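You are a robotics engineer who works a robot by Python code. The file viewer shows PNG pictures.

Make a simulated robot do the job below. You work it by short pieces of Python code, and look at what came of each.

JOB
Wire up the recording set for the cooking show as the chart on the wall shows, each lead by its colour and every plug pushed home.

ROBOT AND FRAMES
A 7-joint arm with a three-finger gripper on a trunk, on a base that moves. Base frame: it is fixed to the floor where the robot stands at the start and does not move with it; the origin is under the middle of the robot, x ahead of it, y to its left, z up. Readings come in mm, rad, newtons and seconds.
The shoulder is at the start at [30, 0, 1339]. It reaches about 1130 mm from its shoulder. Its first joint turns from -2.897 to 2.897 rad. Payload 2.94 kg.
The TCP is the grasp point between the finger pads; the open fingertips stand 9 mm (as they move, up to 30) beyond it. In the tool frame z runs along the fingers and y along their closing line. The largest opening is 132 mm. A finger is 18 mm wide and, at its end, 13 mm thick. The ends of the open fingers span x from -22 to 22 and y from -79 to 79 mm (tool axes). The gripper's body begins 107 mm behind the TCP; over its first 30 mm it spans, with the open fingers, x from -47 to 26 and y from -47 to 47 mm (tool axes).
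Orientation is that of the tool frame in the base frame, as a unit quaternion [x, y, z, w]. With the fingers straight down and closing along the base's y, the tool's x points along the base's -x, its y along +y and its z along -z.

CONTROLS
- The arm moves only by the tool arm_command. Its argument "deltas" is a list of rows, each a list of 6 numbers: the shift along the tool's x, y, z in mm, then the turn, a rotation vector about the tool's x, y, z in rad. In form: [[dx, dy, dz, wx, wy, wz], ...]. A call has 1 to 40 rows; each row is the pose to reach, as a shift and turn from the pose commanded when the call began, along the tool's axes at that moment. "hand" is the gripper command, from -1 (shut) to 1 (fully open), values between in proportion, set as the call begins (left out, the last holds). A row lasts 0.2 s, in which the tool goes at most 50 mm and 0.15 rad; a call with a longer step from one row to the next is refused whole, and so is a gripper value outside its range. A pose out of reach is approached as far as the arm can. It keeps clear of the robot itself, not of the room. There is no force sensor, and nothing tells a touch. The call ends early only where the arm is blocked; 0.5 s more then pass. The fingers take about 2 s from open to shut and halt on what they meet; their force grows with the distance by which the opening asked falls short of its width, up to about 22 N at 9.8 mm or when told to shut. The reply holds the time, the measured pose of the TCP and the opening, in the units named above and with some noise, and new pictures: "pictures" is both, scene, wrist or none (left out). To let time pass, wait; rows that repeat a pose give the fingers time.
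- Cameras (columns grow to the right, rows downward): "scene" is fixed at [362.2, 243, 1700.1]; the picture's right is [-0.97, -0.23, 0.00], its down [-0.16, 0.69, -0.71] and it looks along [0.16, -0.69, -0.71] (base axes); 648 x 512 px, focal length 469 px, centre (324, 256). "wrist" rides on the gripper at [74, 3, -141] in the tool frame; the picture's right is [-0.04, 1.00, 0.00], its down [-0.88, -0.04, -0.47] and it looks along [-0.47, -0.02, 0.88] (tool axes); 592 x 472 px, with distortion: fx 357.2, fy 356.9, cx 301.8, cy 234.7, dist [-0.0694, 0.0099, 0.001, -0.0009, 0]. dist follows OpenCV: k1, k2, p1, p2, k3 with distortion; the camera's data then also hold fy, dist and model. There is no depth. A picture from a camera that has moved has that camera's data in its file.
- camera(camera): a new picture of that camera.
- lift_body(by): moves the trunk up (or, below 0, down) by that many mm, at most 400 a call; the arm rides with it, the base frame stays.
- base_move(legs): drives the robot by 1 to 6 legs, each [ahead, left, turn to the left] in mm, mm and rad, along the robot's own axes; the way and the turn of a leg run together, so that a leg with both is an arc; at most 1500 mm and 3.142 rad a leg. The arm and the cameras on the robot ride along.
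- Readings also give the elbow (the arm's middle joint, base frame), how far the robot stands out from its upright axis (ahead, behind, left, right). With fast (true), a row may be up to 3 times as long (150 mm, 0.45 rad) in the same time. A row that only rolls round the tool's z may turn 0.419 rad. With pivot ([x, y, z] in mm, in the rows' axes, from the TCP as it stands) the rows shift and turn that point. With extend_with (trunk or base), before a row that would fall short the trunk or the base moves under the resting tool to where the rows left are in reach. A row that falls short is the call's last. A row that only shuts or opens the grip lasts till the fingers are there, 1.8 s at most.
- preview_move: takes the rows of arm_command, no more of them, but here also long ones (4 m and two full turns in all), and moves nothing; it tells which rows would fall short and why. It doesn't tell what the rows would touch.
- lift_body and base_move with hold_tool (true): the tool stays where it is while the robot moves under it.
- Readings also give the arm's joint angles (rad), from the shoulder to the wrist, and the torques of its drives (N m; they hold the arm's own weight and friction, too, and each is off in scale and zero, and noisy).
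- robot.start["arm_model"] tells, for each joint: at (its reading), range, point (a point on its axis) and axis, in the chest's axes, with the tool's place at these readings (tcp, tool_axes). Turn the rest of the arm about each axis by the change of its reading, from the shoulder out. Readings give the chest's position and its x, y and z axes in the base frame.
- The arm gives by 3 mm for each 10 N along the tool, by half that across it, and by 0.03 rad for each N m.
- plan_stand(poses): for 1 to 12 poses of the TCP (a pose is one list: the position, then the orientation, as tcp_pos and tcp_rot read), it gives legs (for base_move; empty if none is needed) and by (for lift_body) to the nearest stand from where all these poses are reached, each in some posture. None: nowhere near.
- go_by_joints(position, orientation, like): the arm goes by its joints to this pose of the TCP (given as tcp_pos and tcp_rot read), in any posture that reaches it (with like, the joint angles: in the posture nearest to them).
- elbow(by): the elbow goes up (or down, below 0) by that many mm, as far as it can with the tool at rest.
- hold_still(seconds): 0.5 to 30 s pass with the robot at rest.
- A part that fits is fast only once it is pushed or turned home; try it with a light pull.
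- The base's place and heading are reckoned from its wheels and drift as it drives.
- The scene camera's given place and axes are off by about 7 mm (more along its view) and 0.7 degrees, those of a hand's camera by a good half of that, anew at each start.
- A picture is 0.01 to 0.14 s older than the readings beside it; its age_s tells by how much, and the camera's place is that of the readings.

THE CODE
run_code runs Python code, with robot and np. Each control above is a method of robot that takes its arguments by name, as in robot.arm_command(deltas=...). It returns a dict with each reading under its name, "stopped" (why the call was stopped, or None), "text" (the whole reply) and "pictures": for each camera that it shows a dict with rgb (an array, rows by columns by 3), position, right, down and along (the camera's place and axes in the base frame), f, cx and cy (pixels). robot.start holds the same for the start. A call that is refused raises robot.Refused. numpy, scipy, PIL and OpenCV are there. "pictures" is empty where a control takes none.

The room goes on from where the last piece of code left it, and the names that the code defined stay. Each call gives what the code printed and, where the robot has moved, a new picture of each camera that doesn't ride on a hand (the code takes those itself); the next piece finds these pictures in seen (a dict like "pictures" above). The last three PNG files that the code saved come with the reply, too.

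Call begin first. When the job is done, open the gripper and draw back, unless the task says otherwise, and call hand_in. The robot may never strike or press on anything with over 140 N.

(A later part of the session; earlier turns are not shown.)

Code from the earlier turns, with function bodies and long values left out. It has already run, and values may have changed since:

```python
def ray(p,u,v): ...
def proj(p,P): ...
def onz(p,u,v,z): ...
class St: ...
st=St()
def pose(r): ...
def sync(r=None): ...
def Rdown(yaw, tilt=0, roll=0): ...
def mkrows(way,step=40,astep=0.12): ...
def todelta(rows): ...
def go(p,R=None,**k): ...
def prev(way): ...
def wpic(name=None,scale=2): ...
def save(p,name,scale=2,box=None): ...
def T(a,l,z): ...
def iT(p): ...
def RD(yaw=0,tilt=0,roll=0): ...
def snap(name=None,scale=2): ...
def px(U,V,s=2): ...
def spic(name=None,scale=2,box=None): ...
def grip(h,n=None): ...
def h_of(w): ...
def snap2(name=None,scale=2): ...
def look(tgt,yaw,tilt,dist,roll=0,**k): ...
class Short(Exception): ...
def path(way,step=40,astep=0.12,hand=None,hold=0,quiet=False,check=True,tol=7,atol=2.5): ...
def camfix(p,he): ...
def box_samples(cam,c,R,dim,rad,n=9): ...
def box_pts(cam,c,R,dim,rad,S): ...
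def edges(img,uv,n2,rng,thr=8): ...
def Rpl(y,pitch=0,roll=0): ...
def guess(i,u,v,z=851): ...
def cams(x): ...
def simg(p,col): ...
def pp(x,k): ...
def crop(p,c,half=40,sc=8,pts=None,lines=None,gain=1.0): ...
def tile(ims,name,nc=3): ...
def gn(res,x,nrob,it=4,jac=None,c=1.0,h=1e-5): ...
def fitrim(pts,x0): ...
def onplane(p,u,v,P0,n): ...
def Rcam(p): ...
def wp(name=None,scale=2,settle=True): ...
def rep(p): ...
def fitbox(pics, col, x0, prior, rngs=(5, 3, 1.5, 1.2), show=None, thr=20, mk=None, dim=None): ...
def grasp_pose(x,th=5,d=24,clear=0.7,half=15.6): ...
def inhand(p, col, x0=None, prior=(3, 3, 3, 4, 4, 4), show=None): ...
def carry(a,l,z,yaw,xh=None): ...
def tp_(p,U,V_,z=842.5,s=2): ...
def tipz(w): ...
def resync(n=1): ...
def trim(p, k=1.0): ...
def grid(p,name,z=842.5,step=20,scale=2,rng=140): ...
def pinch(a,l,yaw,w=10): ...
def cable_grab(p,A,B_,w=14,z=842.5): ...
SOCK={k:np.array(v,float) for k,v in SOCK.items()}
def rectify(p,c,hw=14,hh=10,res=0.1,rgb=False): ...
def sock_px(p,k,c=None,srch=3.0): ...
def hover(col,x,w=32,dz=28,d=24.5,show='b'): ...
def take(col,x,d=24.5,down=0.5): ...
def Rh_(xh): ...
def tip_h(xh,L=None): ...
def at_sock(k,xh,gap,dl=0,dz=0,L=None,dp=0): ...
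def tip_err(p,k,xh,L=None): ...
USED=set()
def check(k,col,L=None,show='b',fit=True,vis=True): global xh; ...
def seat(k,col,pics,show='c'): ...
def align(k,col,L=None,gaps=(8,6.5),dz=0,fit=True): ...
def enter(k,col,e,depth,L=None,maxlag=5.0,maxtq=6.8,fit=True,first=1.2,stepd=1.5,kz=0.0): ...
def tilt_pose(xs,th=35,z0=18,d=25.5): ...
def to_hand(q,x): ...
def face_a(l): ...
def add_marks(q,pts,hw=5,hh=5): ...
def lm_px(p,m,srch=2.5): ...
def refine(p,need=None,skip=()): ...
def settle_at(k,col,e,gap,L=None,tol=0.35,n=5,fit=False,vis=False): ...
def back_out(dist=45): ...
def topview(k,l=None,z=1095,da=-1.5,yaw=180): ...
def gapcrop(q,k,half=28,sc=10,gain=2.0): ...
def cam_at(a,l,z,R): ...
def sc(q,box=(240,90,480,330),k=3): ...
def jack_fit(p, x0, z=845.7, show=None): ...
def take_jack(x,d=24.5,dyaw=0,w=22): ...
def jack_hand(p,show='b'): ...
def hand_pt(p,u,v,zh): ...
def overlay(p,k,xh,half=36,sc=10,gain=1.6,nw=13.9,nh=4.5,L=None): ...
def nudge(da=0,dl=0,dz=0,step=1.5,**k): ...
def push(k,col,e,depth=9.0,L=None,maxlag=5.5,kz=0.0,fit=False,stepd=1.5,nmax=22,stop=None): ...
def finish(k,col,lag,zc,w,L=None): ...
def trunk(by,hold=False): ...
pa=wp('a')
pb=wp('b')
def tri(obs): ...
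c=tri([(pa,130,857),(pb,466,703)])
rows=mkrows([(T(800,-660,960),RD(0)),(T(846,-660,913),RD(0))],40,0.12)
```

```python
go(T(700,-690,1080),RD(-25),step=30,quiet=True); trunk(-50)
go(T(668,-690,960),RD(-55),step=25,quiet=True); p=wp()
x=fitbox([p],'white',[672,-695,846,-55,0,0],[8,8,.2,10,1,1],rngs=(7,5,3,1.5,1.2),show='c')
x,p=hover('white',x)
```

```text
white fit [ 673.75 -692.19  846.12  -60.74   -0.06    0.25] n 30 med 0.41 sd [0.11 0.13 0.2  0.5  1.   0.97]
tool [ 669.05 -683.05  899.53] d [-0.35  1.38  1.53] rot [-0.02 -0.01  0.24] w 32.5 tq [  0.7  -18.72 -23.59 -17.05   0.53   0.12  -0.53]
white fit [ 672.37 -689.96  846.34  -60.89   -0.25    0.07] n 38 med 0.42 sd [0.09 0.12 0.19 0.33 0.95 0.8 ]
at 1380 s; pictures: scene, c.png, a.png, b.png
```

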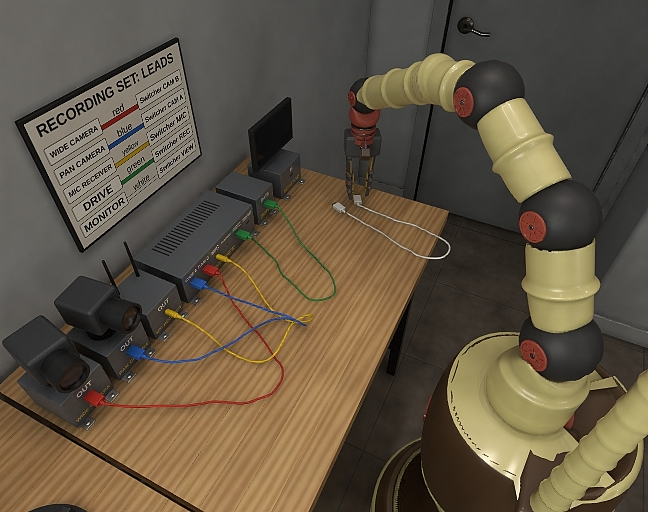

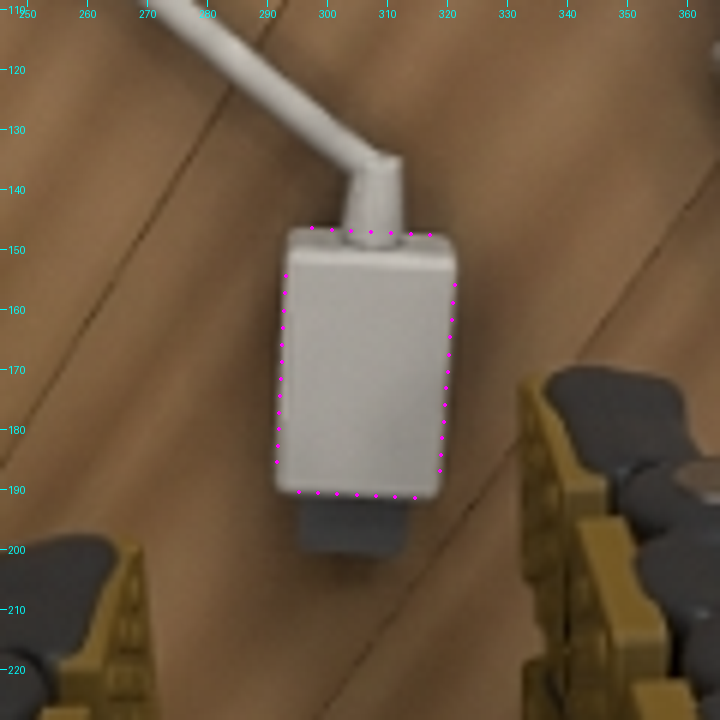

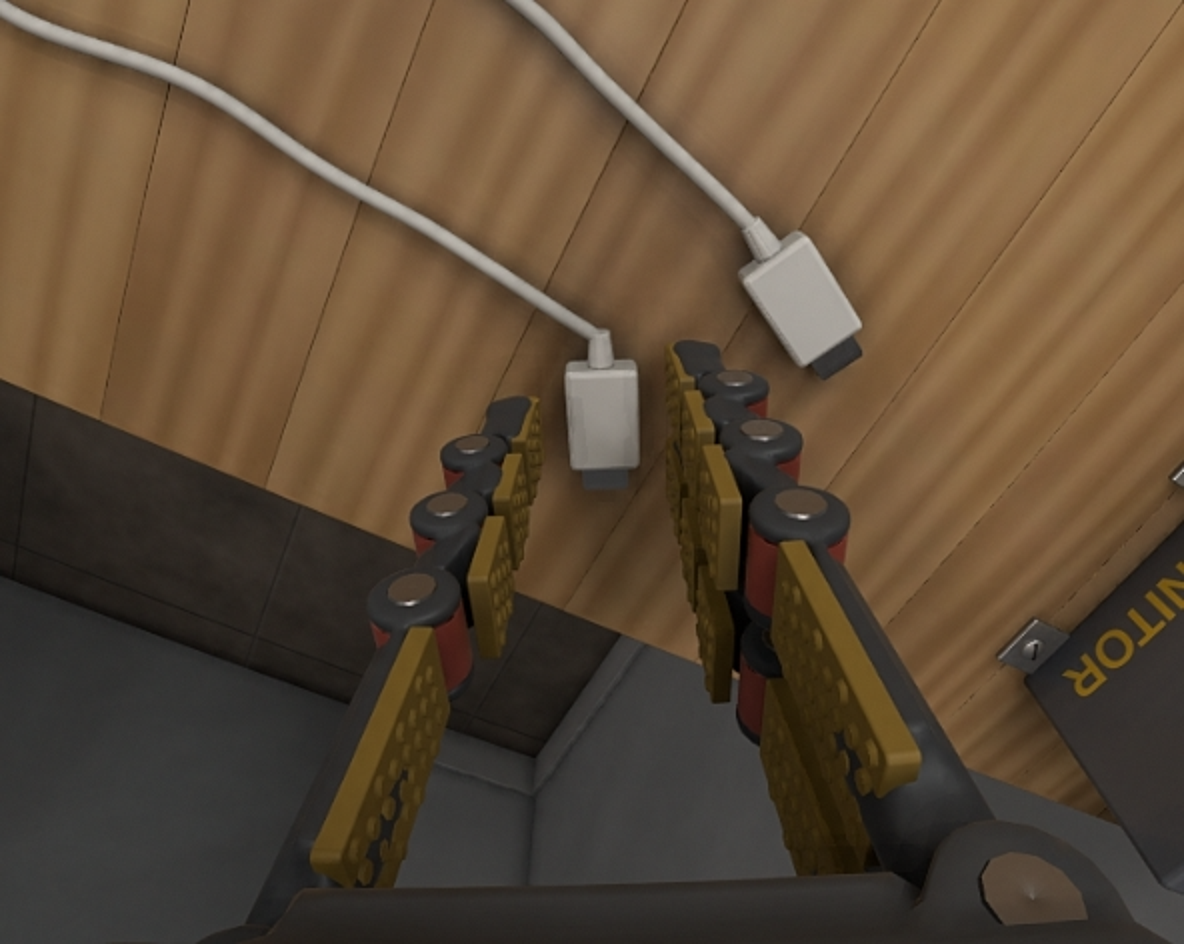

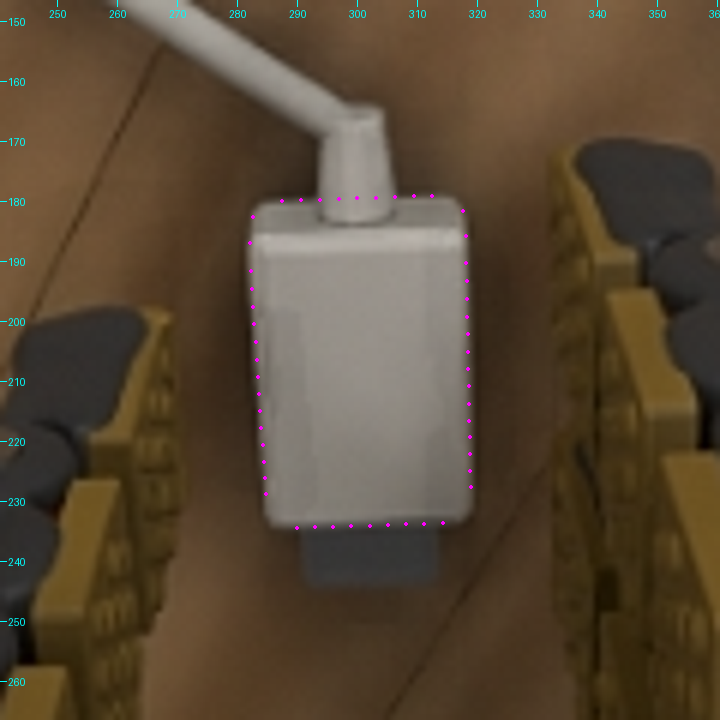

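```python
p1,p2=take('white',x,d=24.3)
xh0=inhand(p2,'white',[8.7,0,-23.25,0,0,0],(3,3,.08,4,.5,.5),show='b'); xh=xh0.copy()
```

```text
white fit [ 673.75 -690.77  846.66  -61.03   -0.64   -0.08] n 41 med 0.44 sd [0.08 0.12 0.19 0.31 0.92 0.79]
tool [ 669.64 -683.11  869.51] d [ 1.13 -0.53  0.65] rot [0.07 0.03 0.15] w 21.3 tq [  0.53 -17.7  -23.63 -16.6    0.41   0.    -0.47]
tool [ 667.17 -684.13  895.12] d [-1.33 -1.56  1.26] rot [0.04 0.06 0.11] w 21.3 tq [  0.53 -18.56 -23.41 -17.01   0.52  -0.06  -0.55]
white fit [  8.79  -0.11 -23.21  -0.5   -0.1   -0.28] n 42 med 0.27 sd [0.09 0.05 0.08 0.27 0.49 0.46]
at 1389 s; pictures: scene, a.png, b.png
```

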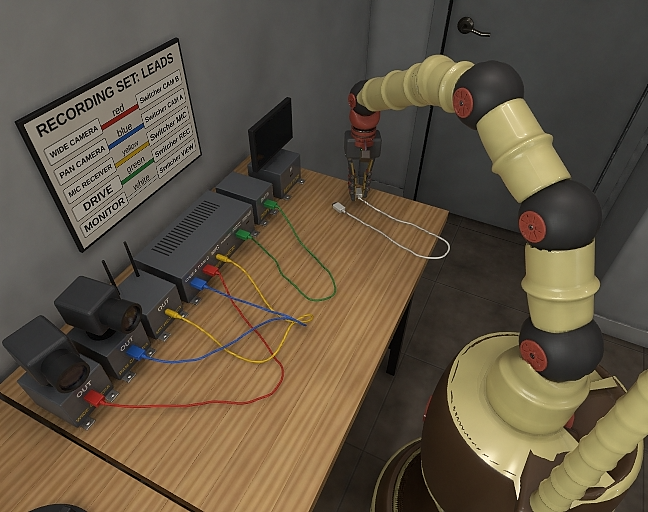

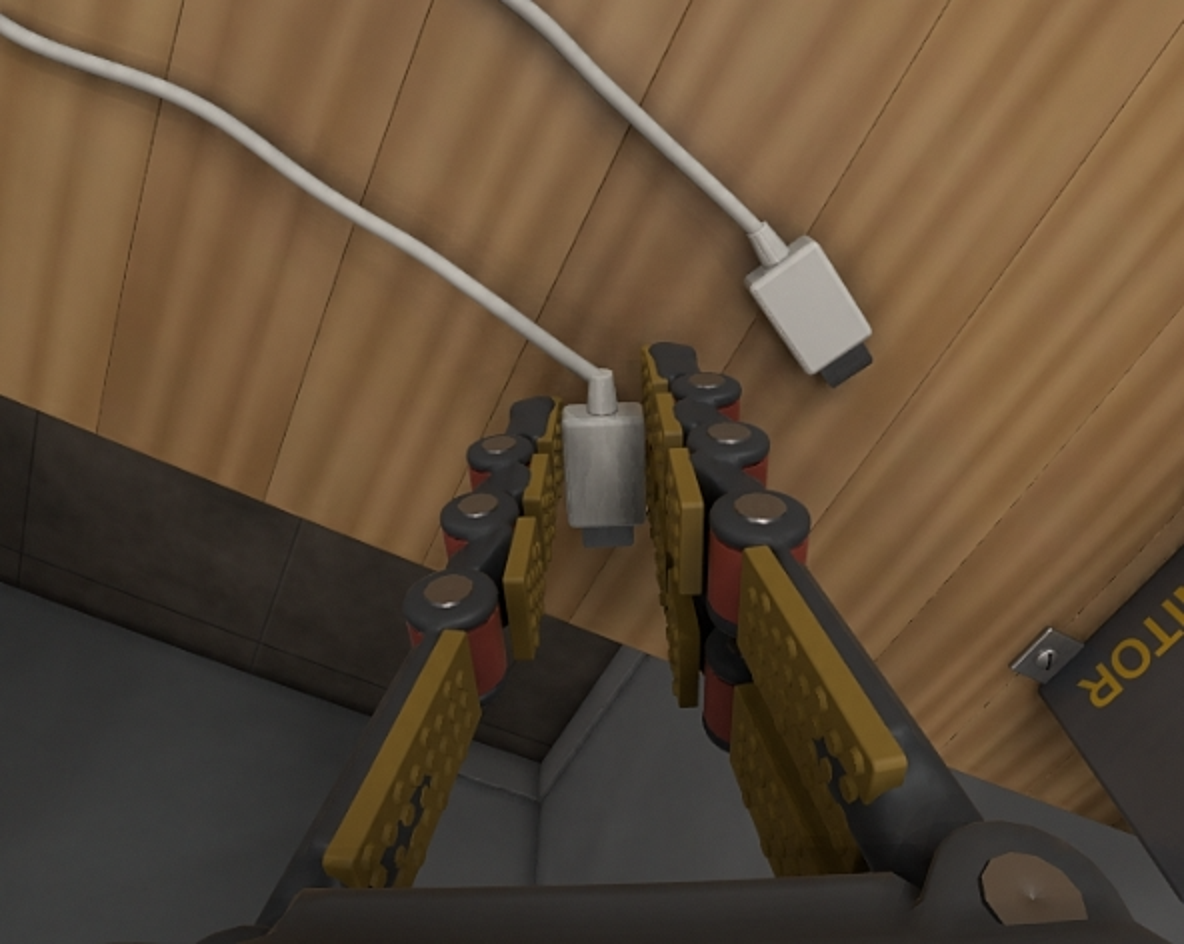

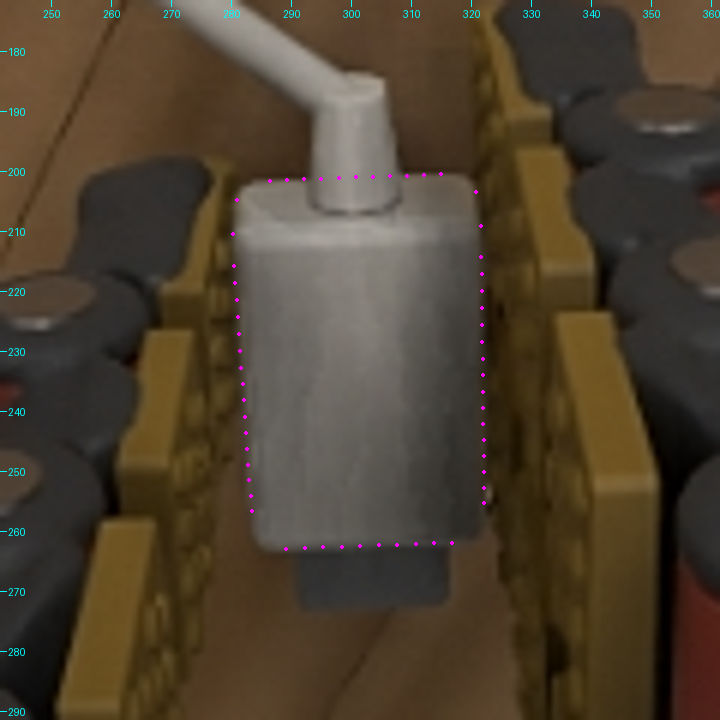

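```python
tp,tR=at_sock('mon',xh,30)
path([(T(690,-690,925),RD(-40)),(T(760,-680,930),RD(-5)),(tp,tR)],step=12,astep=0.1)
p=wp('a'); rep(p); xh0=inhand(p,'white',xh0,(1,1,.08,1,.4,.4)); xh=xh0.copy(); q,e,ang=check('mon','white',fit=False)
qq,sn=refine(p,skip=USED); print(sn); o=sock_px(qq,'mon'); print(o[0]-proj(qq,T(*SOCK['mon'])))
```

```text
at [ 807.72 -661.84  914.1 ] err [ 0.07 -2.12  1.47] rot [ 0.04 -0.18 -0.2 ] w 21.3 q [ 0.53  0.79  0.27  0.81  0.01  1.28 -0.54]
tool [ 808.03 -660.97  914.49] d [ 0.38 -1.25  1.86] rot [ 0.15 -0.18  0.09] w 21.3 tq [  0.93 -22.96 -24.5  -18.35   0.39   0.13  -0.5 ]
white fit [  8.65   0.04 -23.2   -0.02  -0.06  -0.38] n 27 med 0.2 sd [0.22 0.05 0.08 0.32 0.4  0.38]
  tip [-30.48   0.15   0.41] raw [-29.67  -0.9    1.87] ang [ 0.55 -0.12  0.09] xh [  8.65   0.04 -23.2   -0.02] ['mon', 'm5', 'm6', 'm9', 'm12'] w 21.3 tq [0.54 0.05]
[('mon', 0.94), ('m5', 0.99), ('m6', 0.99), ('m9', 0.96), ('m12', 0.98)]
[ 0.17 -0.01]
at 1394 s; pictures: scene, a.png, b.png
```

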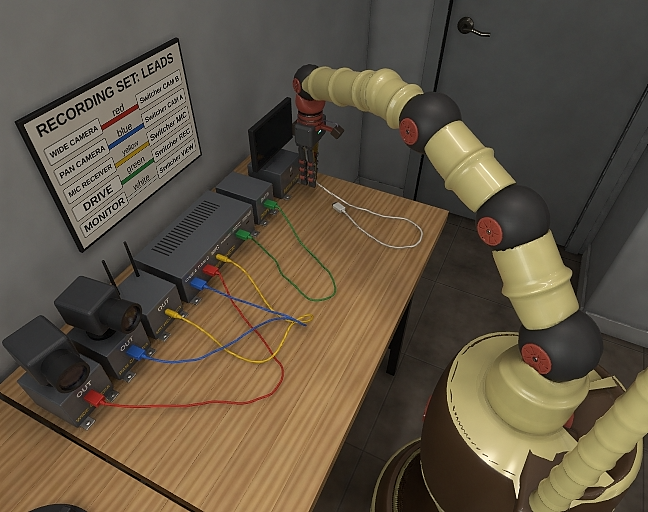

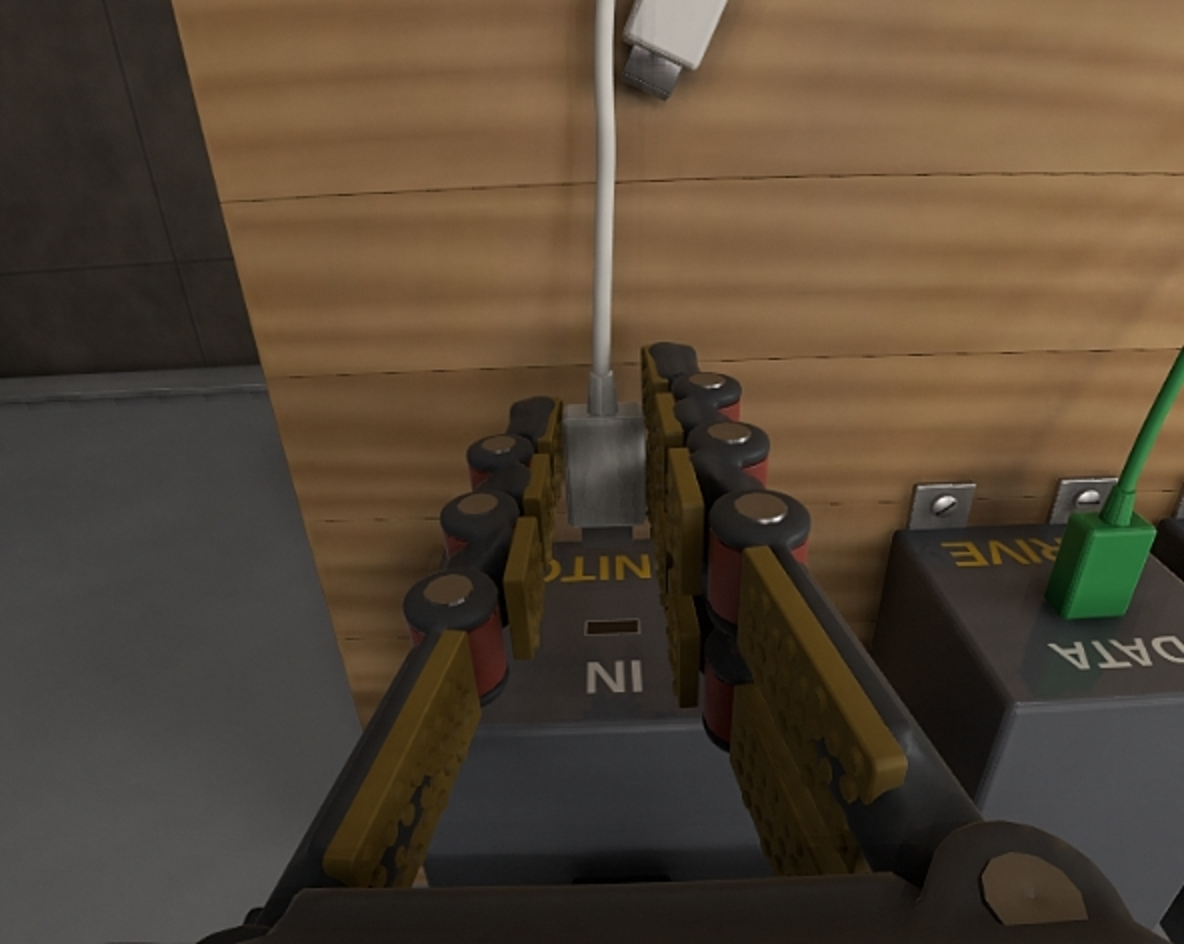

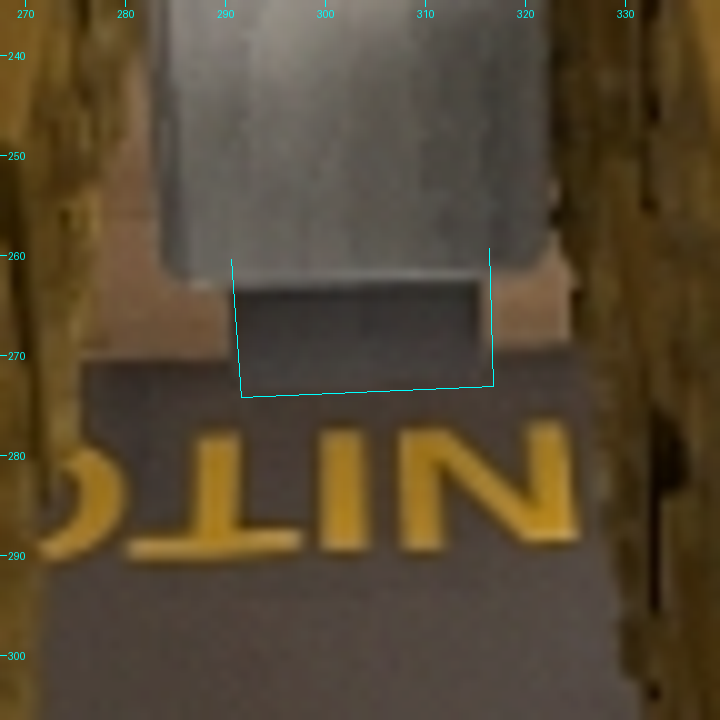

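```python
xh=np.array([8.72,-0.03,-23.2,-0.25,0,-0.3]); xh0=xh.copy()
q,e,ang=align('mon','white',fit=False)
q,e=settle_at('mon','white',e,2.5); save(q,'a')
```

```text
tip [-8.89 -0.84 -0.07] raw [-7.25 -0.98 -0.64] ang [-0.19  0.09 -0.11] xh [  8.72  -0.03 -23.2   -0.25] ['mon', 'm5', 'm6'] w 21.3 tq [0.53 0.22]
  tip [-8.46 -0.31  0.91] raw [-7.46 -0.32  1.57] ang [-0.22  0.14 -0.13] xh [  8.72  -0.03 -23.2   -0.25] ['mon', 'm5', 'm6'] w 21.3 tq [0.44 0.06]
  tip [-6.29  0.56 -0.16] raw [-6.54  0.9   0.78] ang [-0.2   0.11 -0.1 ] xh [  8.72  -0.03 -23.2   -0.25] ['mon', 'm5', 'm6'] w 21.3 tq [0.55 0.02]
  tip [-2.06 -0.62 -0.02] raw [-1.13 -0.32  1.27] ang [-0.14  0.04 -0.11] xh [  8.72  -0.03 -23.2   -0.25] ['m5', 'm6'] w 21.3 tq [0.45 0.25]
  tip [-2.07 -0.6  -0.03] raw [-1.14 -0.3   1.26] ang [-0.14  0.04 -0.1 ] xh [  8.72  -0.03 -23.2   -0.25] ['m5', 'm6'] w 21.3 tq [0.51 0.2 ]
  tip [-3.    0.27 -0.3 ] raw [-2.86 -1.19  0.3 ] ang [-0.13  0.01 -0.11] xh [  8.72  -0.03 -23.2   -0.25] ['m5', 'm6'] w 21.3 tq [0.44 0.11]
at 1401 s; pictures: scene, b.png, a.png
```

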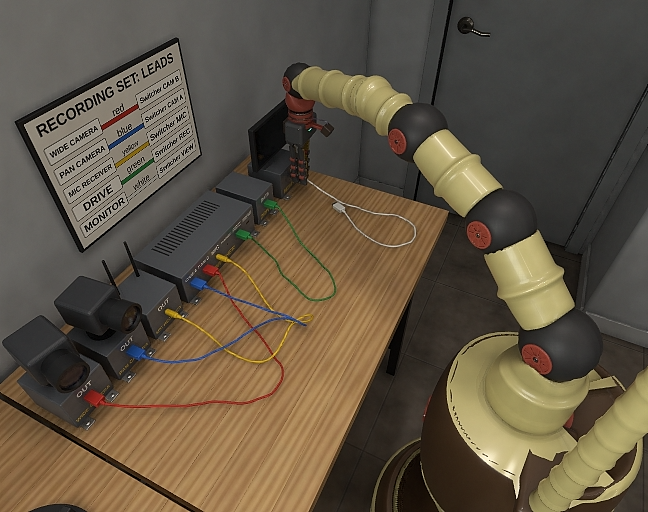

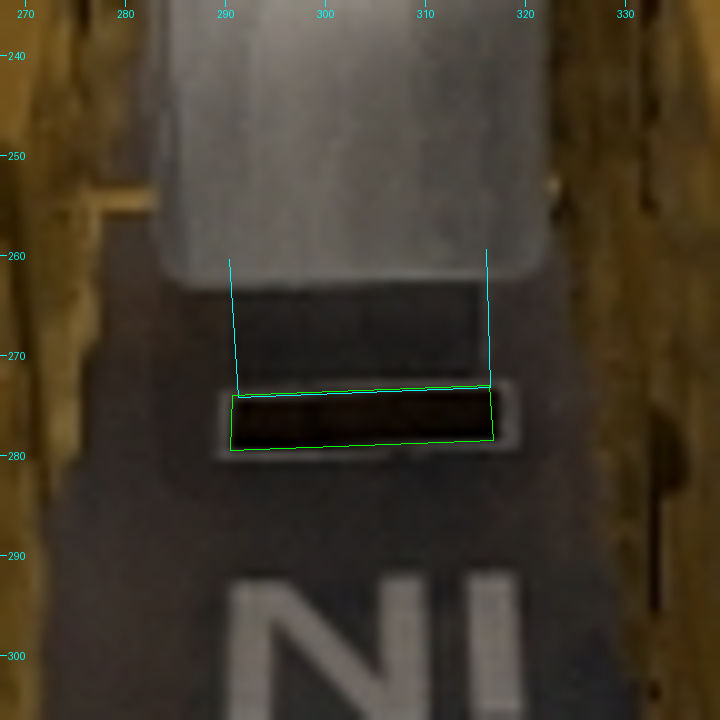

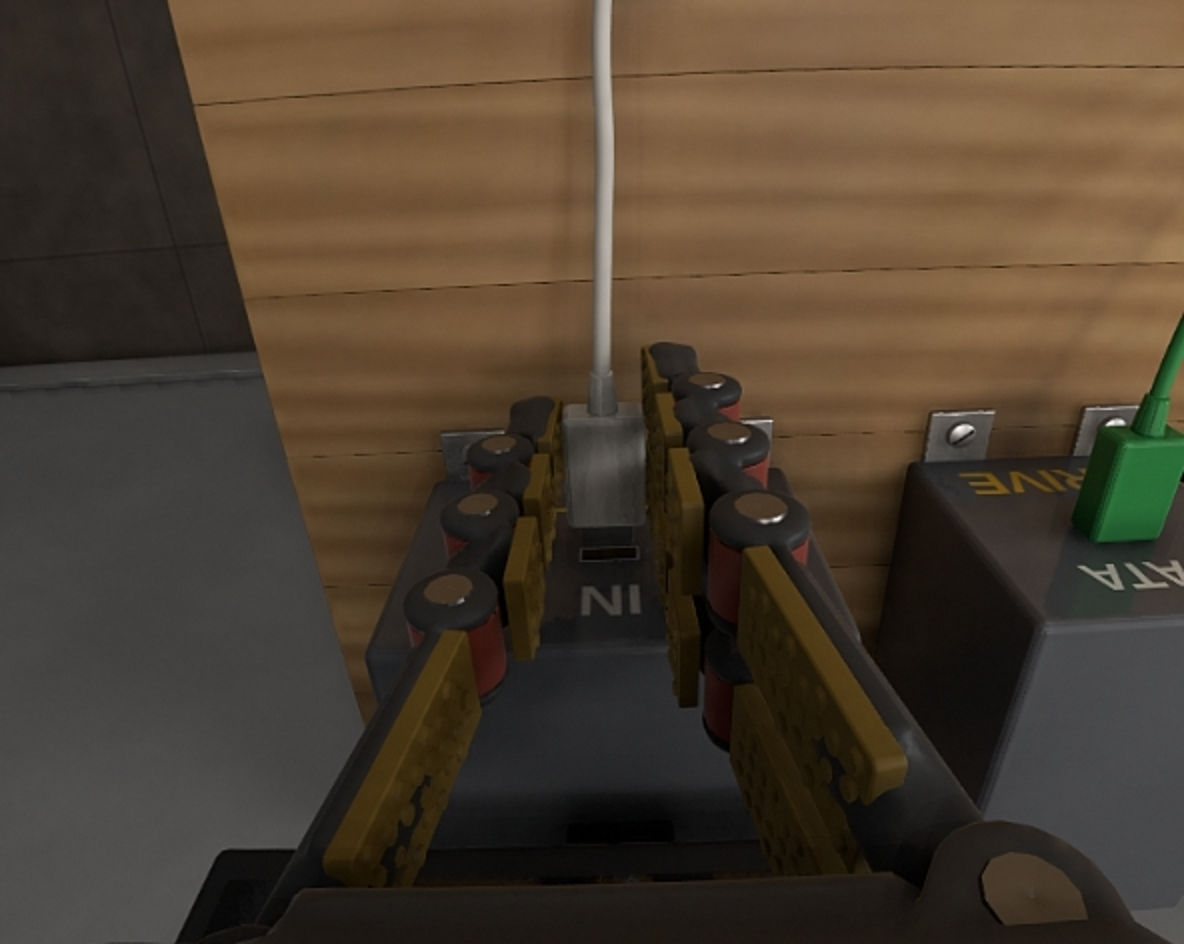

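```python
q,e,lag,zc=push('mon','white',e)
```

```text
tip [-0.96  0.67 -0.25] raw [ 0.33 -0.15  0.58] ang [-0.18 -0.02 -0.06] xh [  8.72  -0.03 -23.2   -0.25] ['m5', 'm6'] w 21.3 tq [ 0.53 -0.03]
    lag -0.54
  tip [-0.13  0.21  0.22] raw [1.01 0.08 1.12] ang [-0.16 -0.04 -0.13] xh [  8.72  -0.03 -23.2   -0.25] ['m5', 'm6'] w 21.3 tq [0.47 0.01]
    lag 0.13
  tip [0.84 0.39 0.21] raw [ 1.04 -0.01  0.58] ang [-0.19  0.12 -0.11] xh [  8.72  -0.03 -23.2   -0.25] ['m5', 'm6'] w 21.3 tq [ 0.63 -0.59]
    lag 0.66
  tip [1.55 0.35 0.15] raw [ 2.14 -0.82  1.32] ang [-0.21  0.22 -0.05] xh [  8.72  -0.03 -23.2   -0.25] ['m5', 'm6'] w 21.3 tq [ 0.81 -1.11]
    lag 1.45
  tip [2.09 0.41 0.21] raw [ 2.9  -1.11  0.52] ang [-0.2   0.32 -0.08] xh [  8.72  -0.03 -23.2   -0.25] ['m5', 'm6'] w 21.3 tq [ 0.98 -1.75]
    lag 2.41
  tip [2.98 0.36 0.25] raw [ 2.87 -0.62  0.59] ang [-0.17  0.33 -0.06] xh [  8.72  -0.03 -23.2   -0.25] ['m5', 'm6'] w 21.3 tq [ 1.   -2.59]
    lag 3.02
  tip [3.5  0.3  0.29] raw [ 4.09 -0.2   1.11] ang [-0.16  0.44 -0.02] xh [  8.72  -0.03 -23.2   -0.25] ['m5', 'm6'] w 21.3 tq [ 1.1  -3.35]
    lag 3.99
  tip [4.35 0.38 0.11] raw [ 4.67 -0.42  0.69] ang [-0.18  0.6   0.01] xh [  8.72  -0.03 -23.2   -0.25] ['m5', 'm6'] w 21.3 tq [ 1.56 -4.13]
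    lag 4.64
  tip [7.01 0.53 0.62] raw [8.21 0.4  1.42] ang [-0.22  0.55 -0.07] xh [  8.72  -0.03 -23.2   -0.25] ['m5', 'm6'] w 21.3 tq [ 1.41 -3.13]
    lag 3.48
  tip [8.01 0.27 0.1 ] raw [ 7.29 -0.39  0.62] ang [-0.14  0.46 -0.02] xh [  8.72  -0.03 -23.2   -0.25] ['m5', 'm6'] w 21.3 tq [ 1.42 -3.3 ]
    lag 3.99
  tip [8.64 0.25 0.32] raw [ 8.82 -0.55  2.07] ang [-0.1   0.62 -0.02] xh [  8.72  -0.03 -23.2   -0.25] ['m5', 'm6'] w 21.3 tq [ 1.58 -4.27]
    lag 4.85
  tip [8.74 0.29 0.  ] raw [9.03 0.2  1.2 ] ang [-0.01  0.93  0.13] xh [  8.72  -0.03 -23.2   -0.25] ['m5', 'm6'] w 21.3 tq [ 1.87 -5.98]
    lag 6.26
bottomed
at 1413 s; pictures: scene, b.png
```

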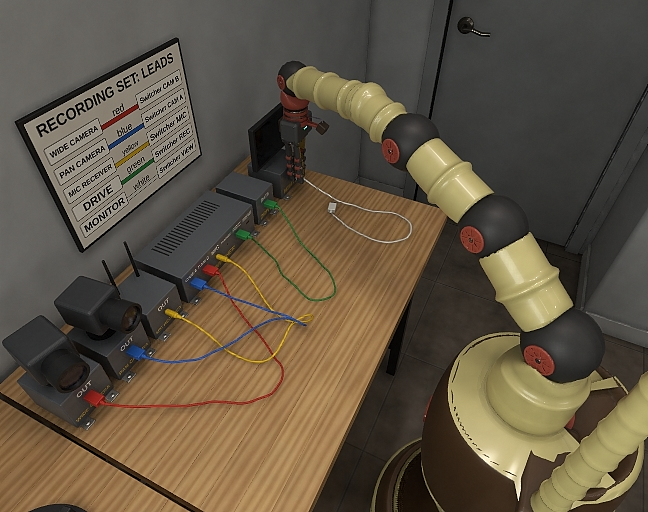

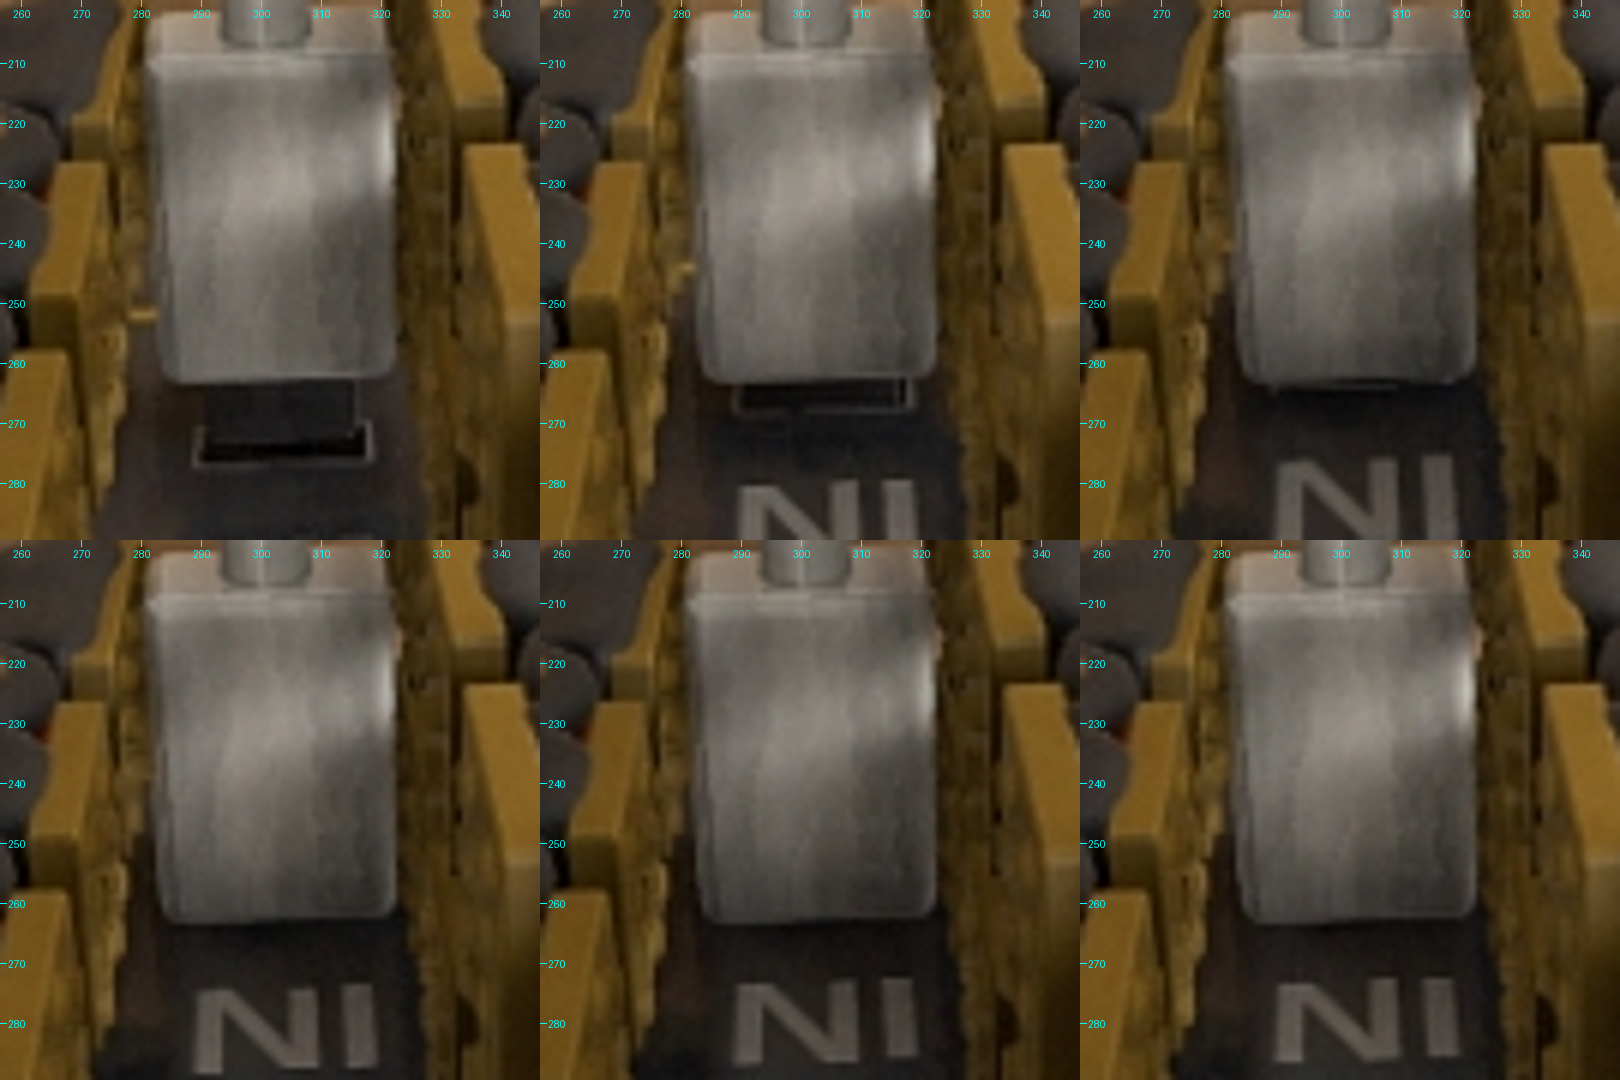

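```python
e=finish('mon','white',lag-0.7,zc,29)
p=wp(); seat('mon','white',[p])
go(st.p+T(-50,0,30),step=15,quiet=True)
go(T(720,-620,980),RD(-45),step=25,hand=h_of(32)); p=wp(); grid(p,'a',z=846)
```

```text
tip [8.69 0.3  0.2 ] raw [9.19 0.79 0.77] ang [-0.11  0.03 -0.12] xh [  8.72  -0.03 -23.2   -0.25] ['m5', 'm6'] w 21.3 tq [0.56 0.09]
  tip [ 8.75  0.25 -0.08] raw [ 9.21 -0.75  0.27] ang [-0.2  -0.08 -0.22] xh [  8.72  -0.03 -23.2   -0.25] ['m6'] w 21.3 tq [0.34 2.07]
width 29.4 None
white fit [ 855.15 -659.41  889.42   -0.32    0.04   -0.02] n 20 med 0.07 sd [0.14 0.08 0.15 0.42 0.5  0.5 ]
mon gap body to face 0.45
at [ 719.29 -619.03  981.5 ] err [-0.71  0.97  1.5 ] rot [-0.16 -0.04 -0.05] w 32.5 q [0.55 0.43 0.36 1.14 0.   1.2  0.24]
at 1424 s; pictures: scene, c.png, a.png
```

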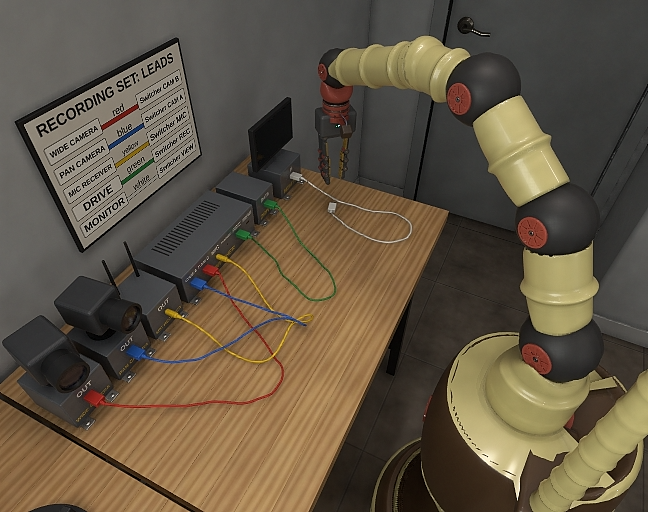

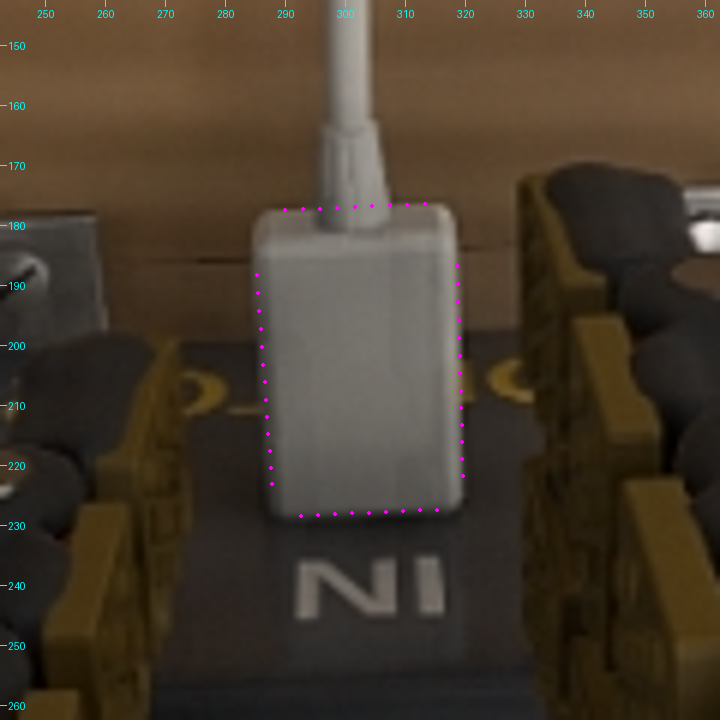

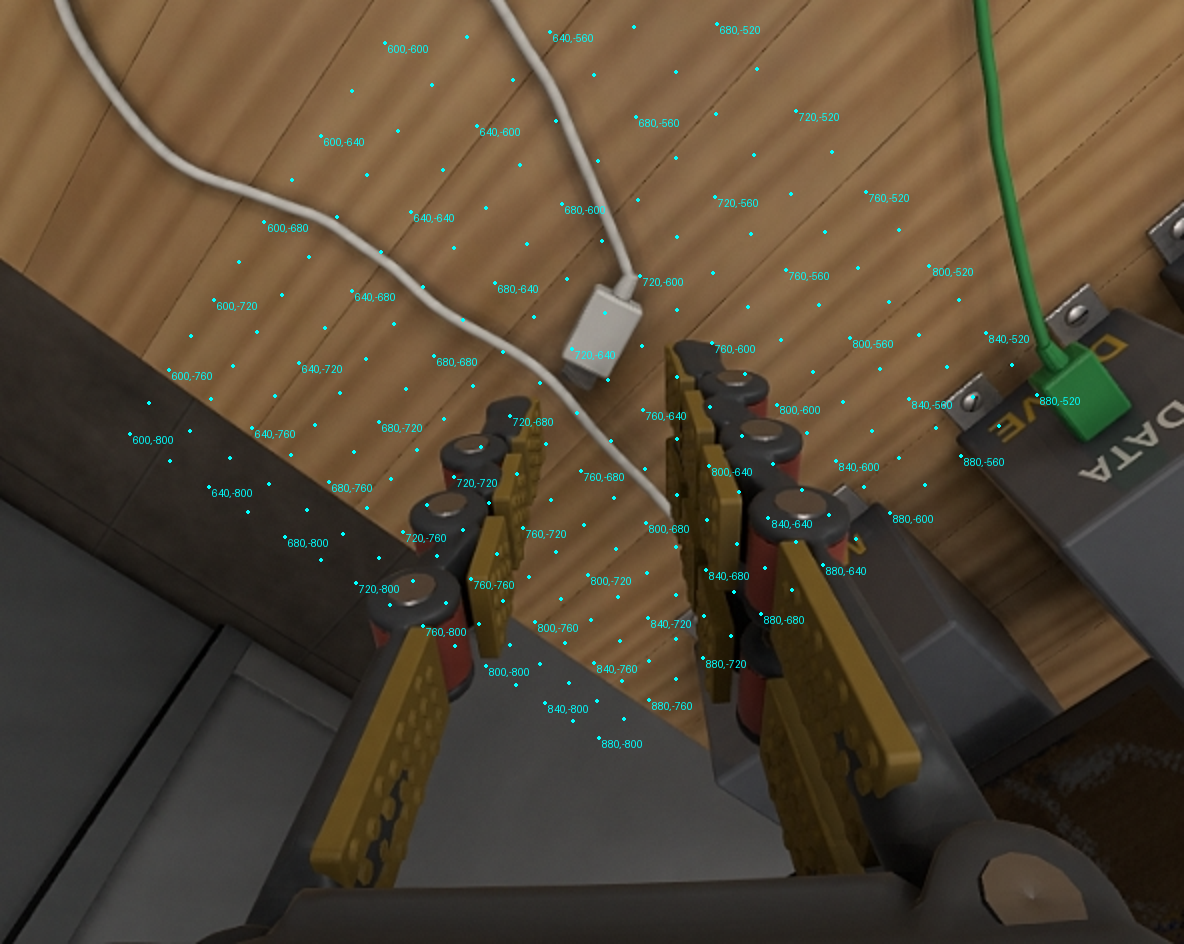

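```python
x=fitbox([p],'white',[723,-626,846,-75,0,0],[8,8,.2,10,1,1],rngs=(7,5,3,1.5,1.2),show='c')
x,p=hover('white',x)
```

```text
white fit [ 724.15 -626.23  846.02  -74.98   -0.06   -0.19] n 27 med 0.09 sd [0.09 0.15 0.2  0.51 0.99 0.8 ]
tool [ 721.83 -617.76  898.37] d [-0.01 -0.12  0.37] rot [-0.    0.1   0.01] w 32.5 tq [  0.46 -18.78 -22.68 -16.95   0.5    0.18  -0.62]
white fit [ 723.48 -624.86  846.25  -74.94   -0.36   -0.25] n 38 med 0.35 sd [0.07 0.13 0.19 0.32 0.96 0.81]
at 1428 s; pictures: scene, c.png, a.png, b.png
```

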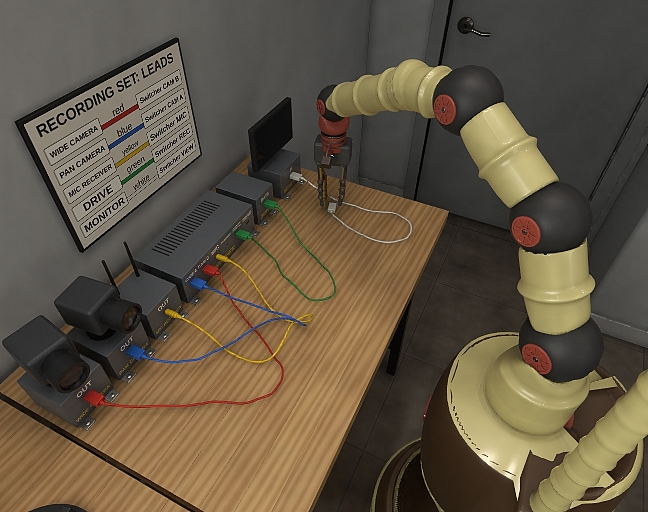

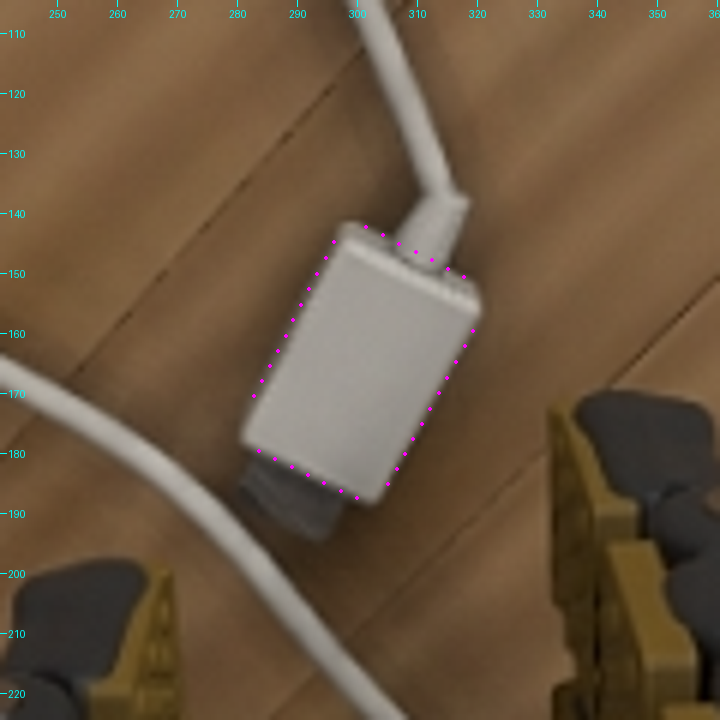

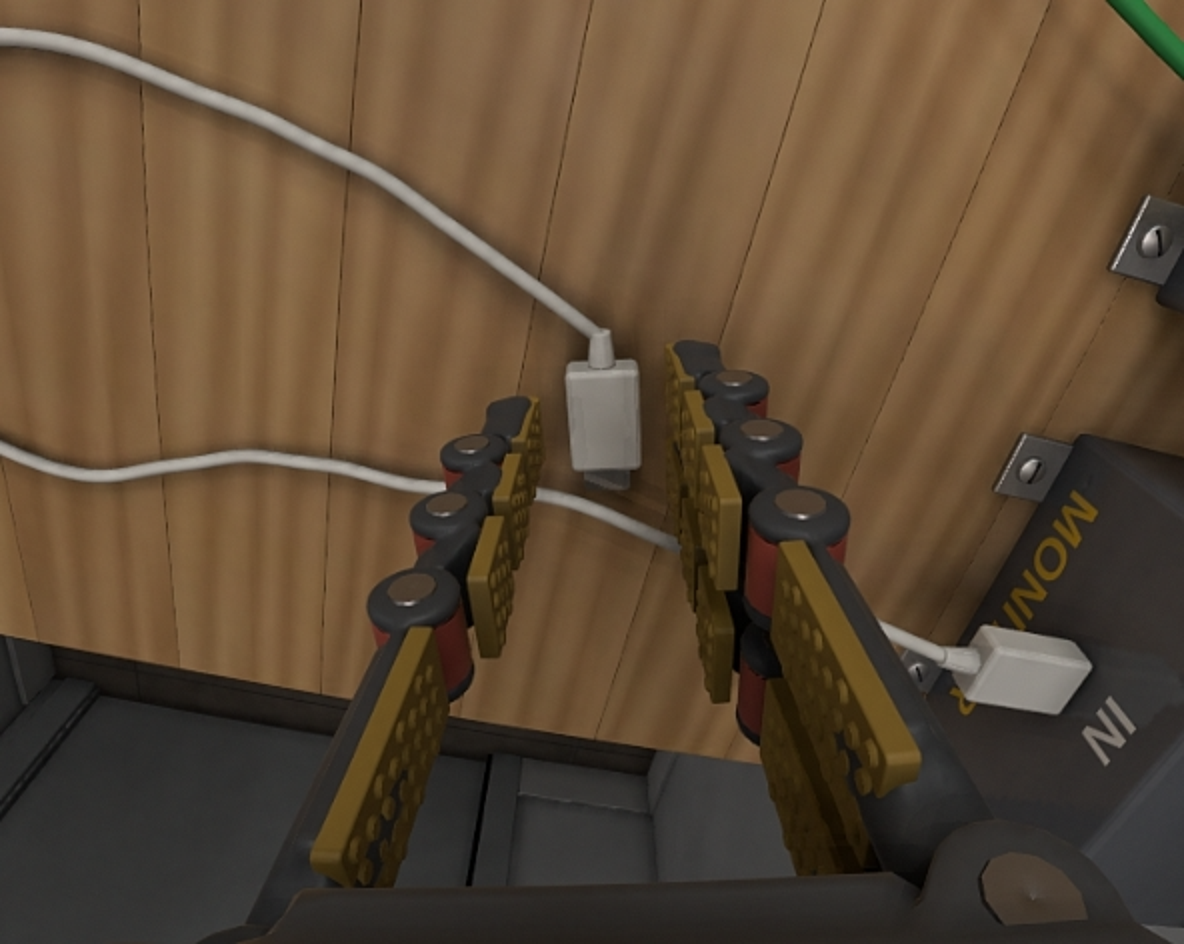

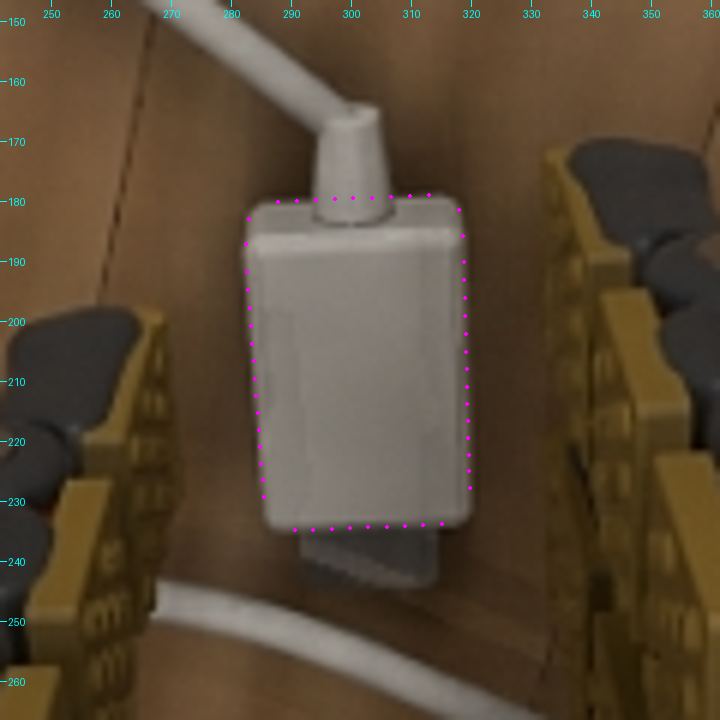

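```python
p1,p2=take('white',x,d=24.3)
xh0=inhand(p2,'white',[8.7,0,-23.25,0,0,0],(3,3,.08,4,.5,.5),show='b'); xh=xh0.copy()
```

```text
white fit [ 722.7  -626.7   846.5   -75.27   -0.7    -0.15] n 42 med 0.25 sd [0.07 0.12 0.19 0.28 0.91 0.76]
tool [ 721.47 -616.98  870.45] d [ 0.41 -0.32  1.6 ] rot [ 0.1   0.08 -0.23] w 21.1 tq [  0.76 -18.23 -23.72 -16.04   0.42   0.08  -0.49]
tool [ 720.59 -618.74  895.61] d [-0.47 -2.08  1.76] rot [ 0.11  0.19 -0.15] w 21.1 tq [  1.24 -18.54 -23.36 -15.73   0.33   0.05  -0.41]
white fit [  8.28  -0.11 -23.22  -0.26  -0.12  -0.1 ] n 41 med 0.18 sd [0.09 0.05 0.08 0.29 0.48 0.45]
at 1437 s; pictures: scene, a.png, b.png
```

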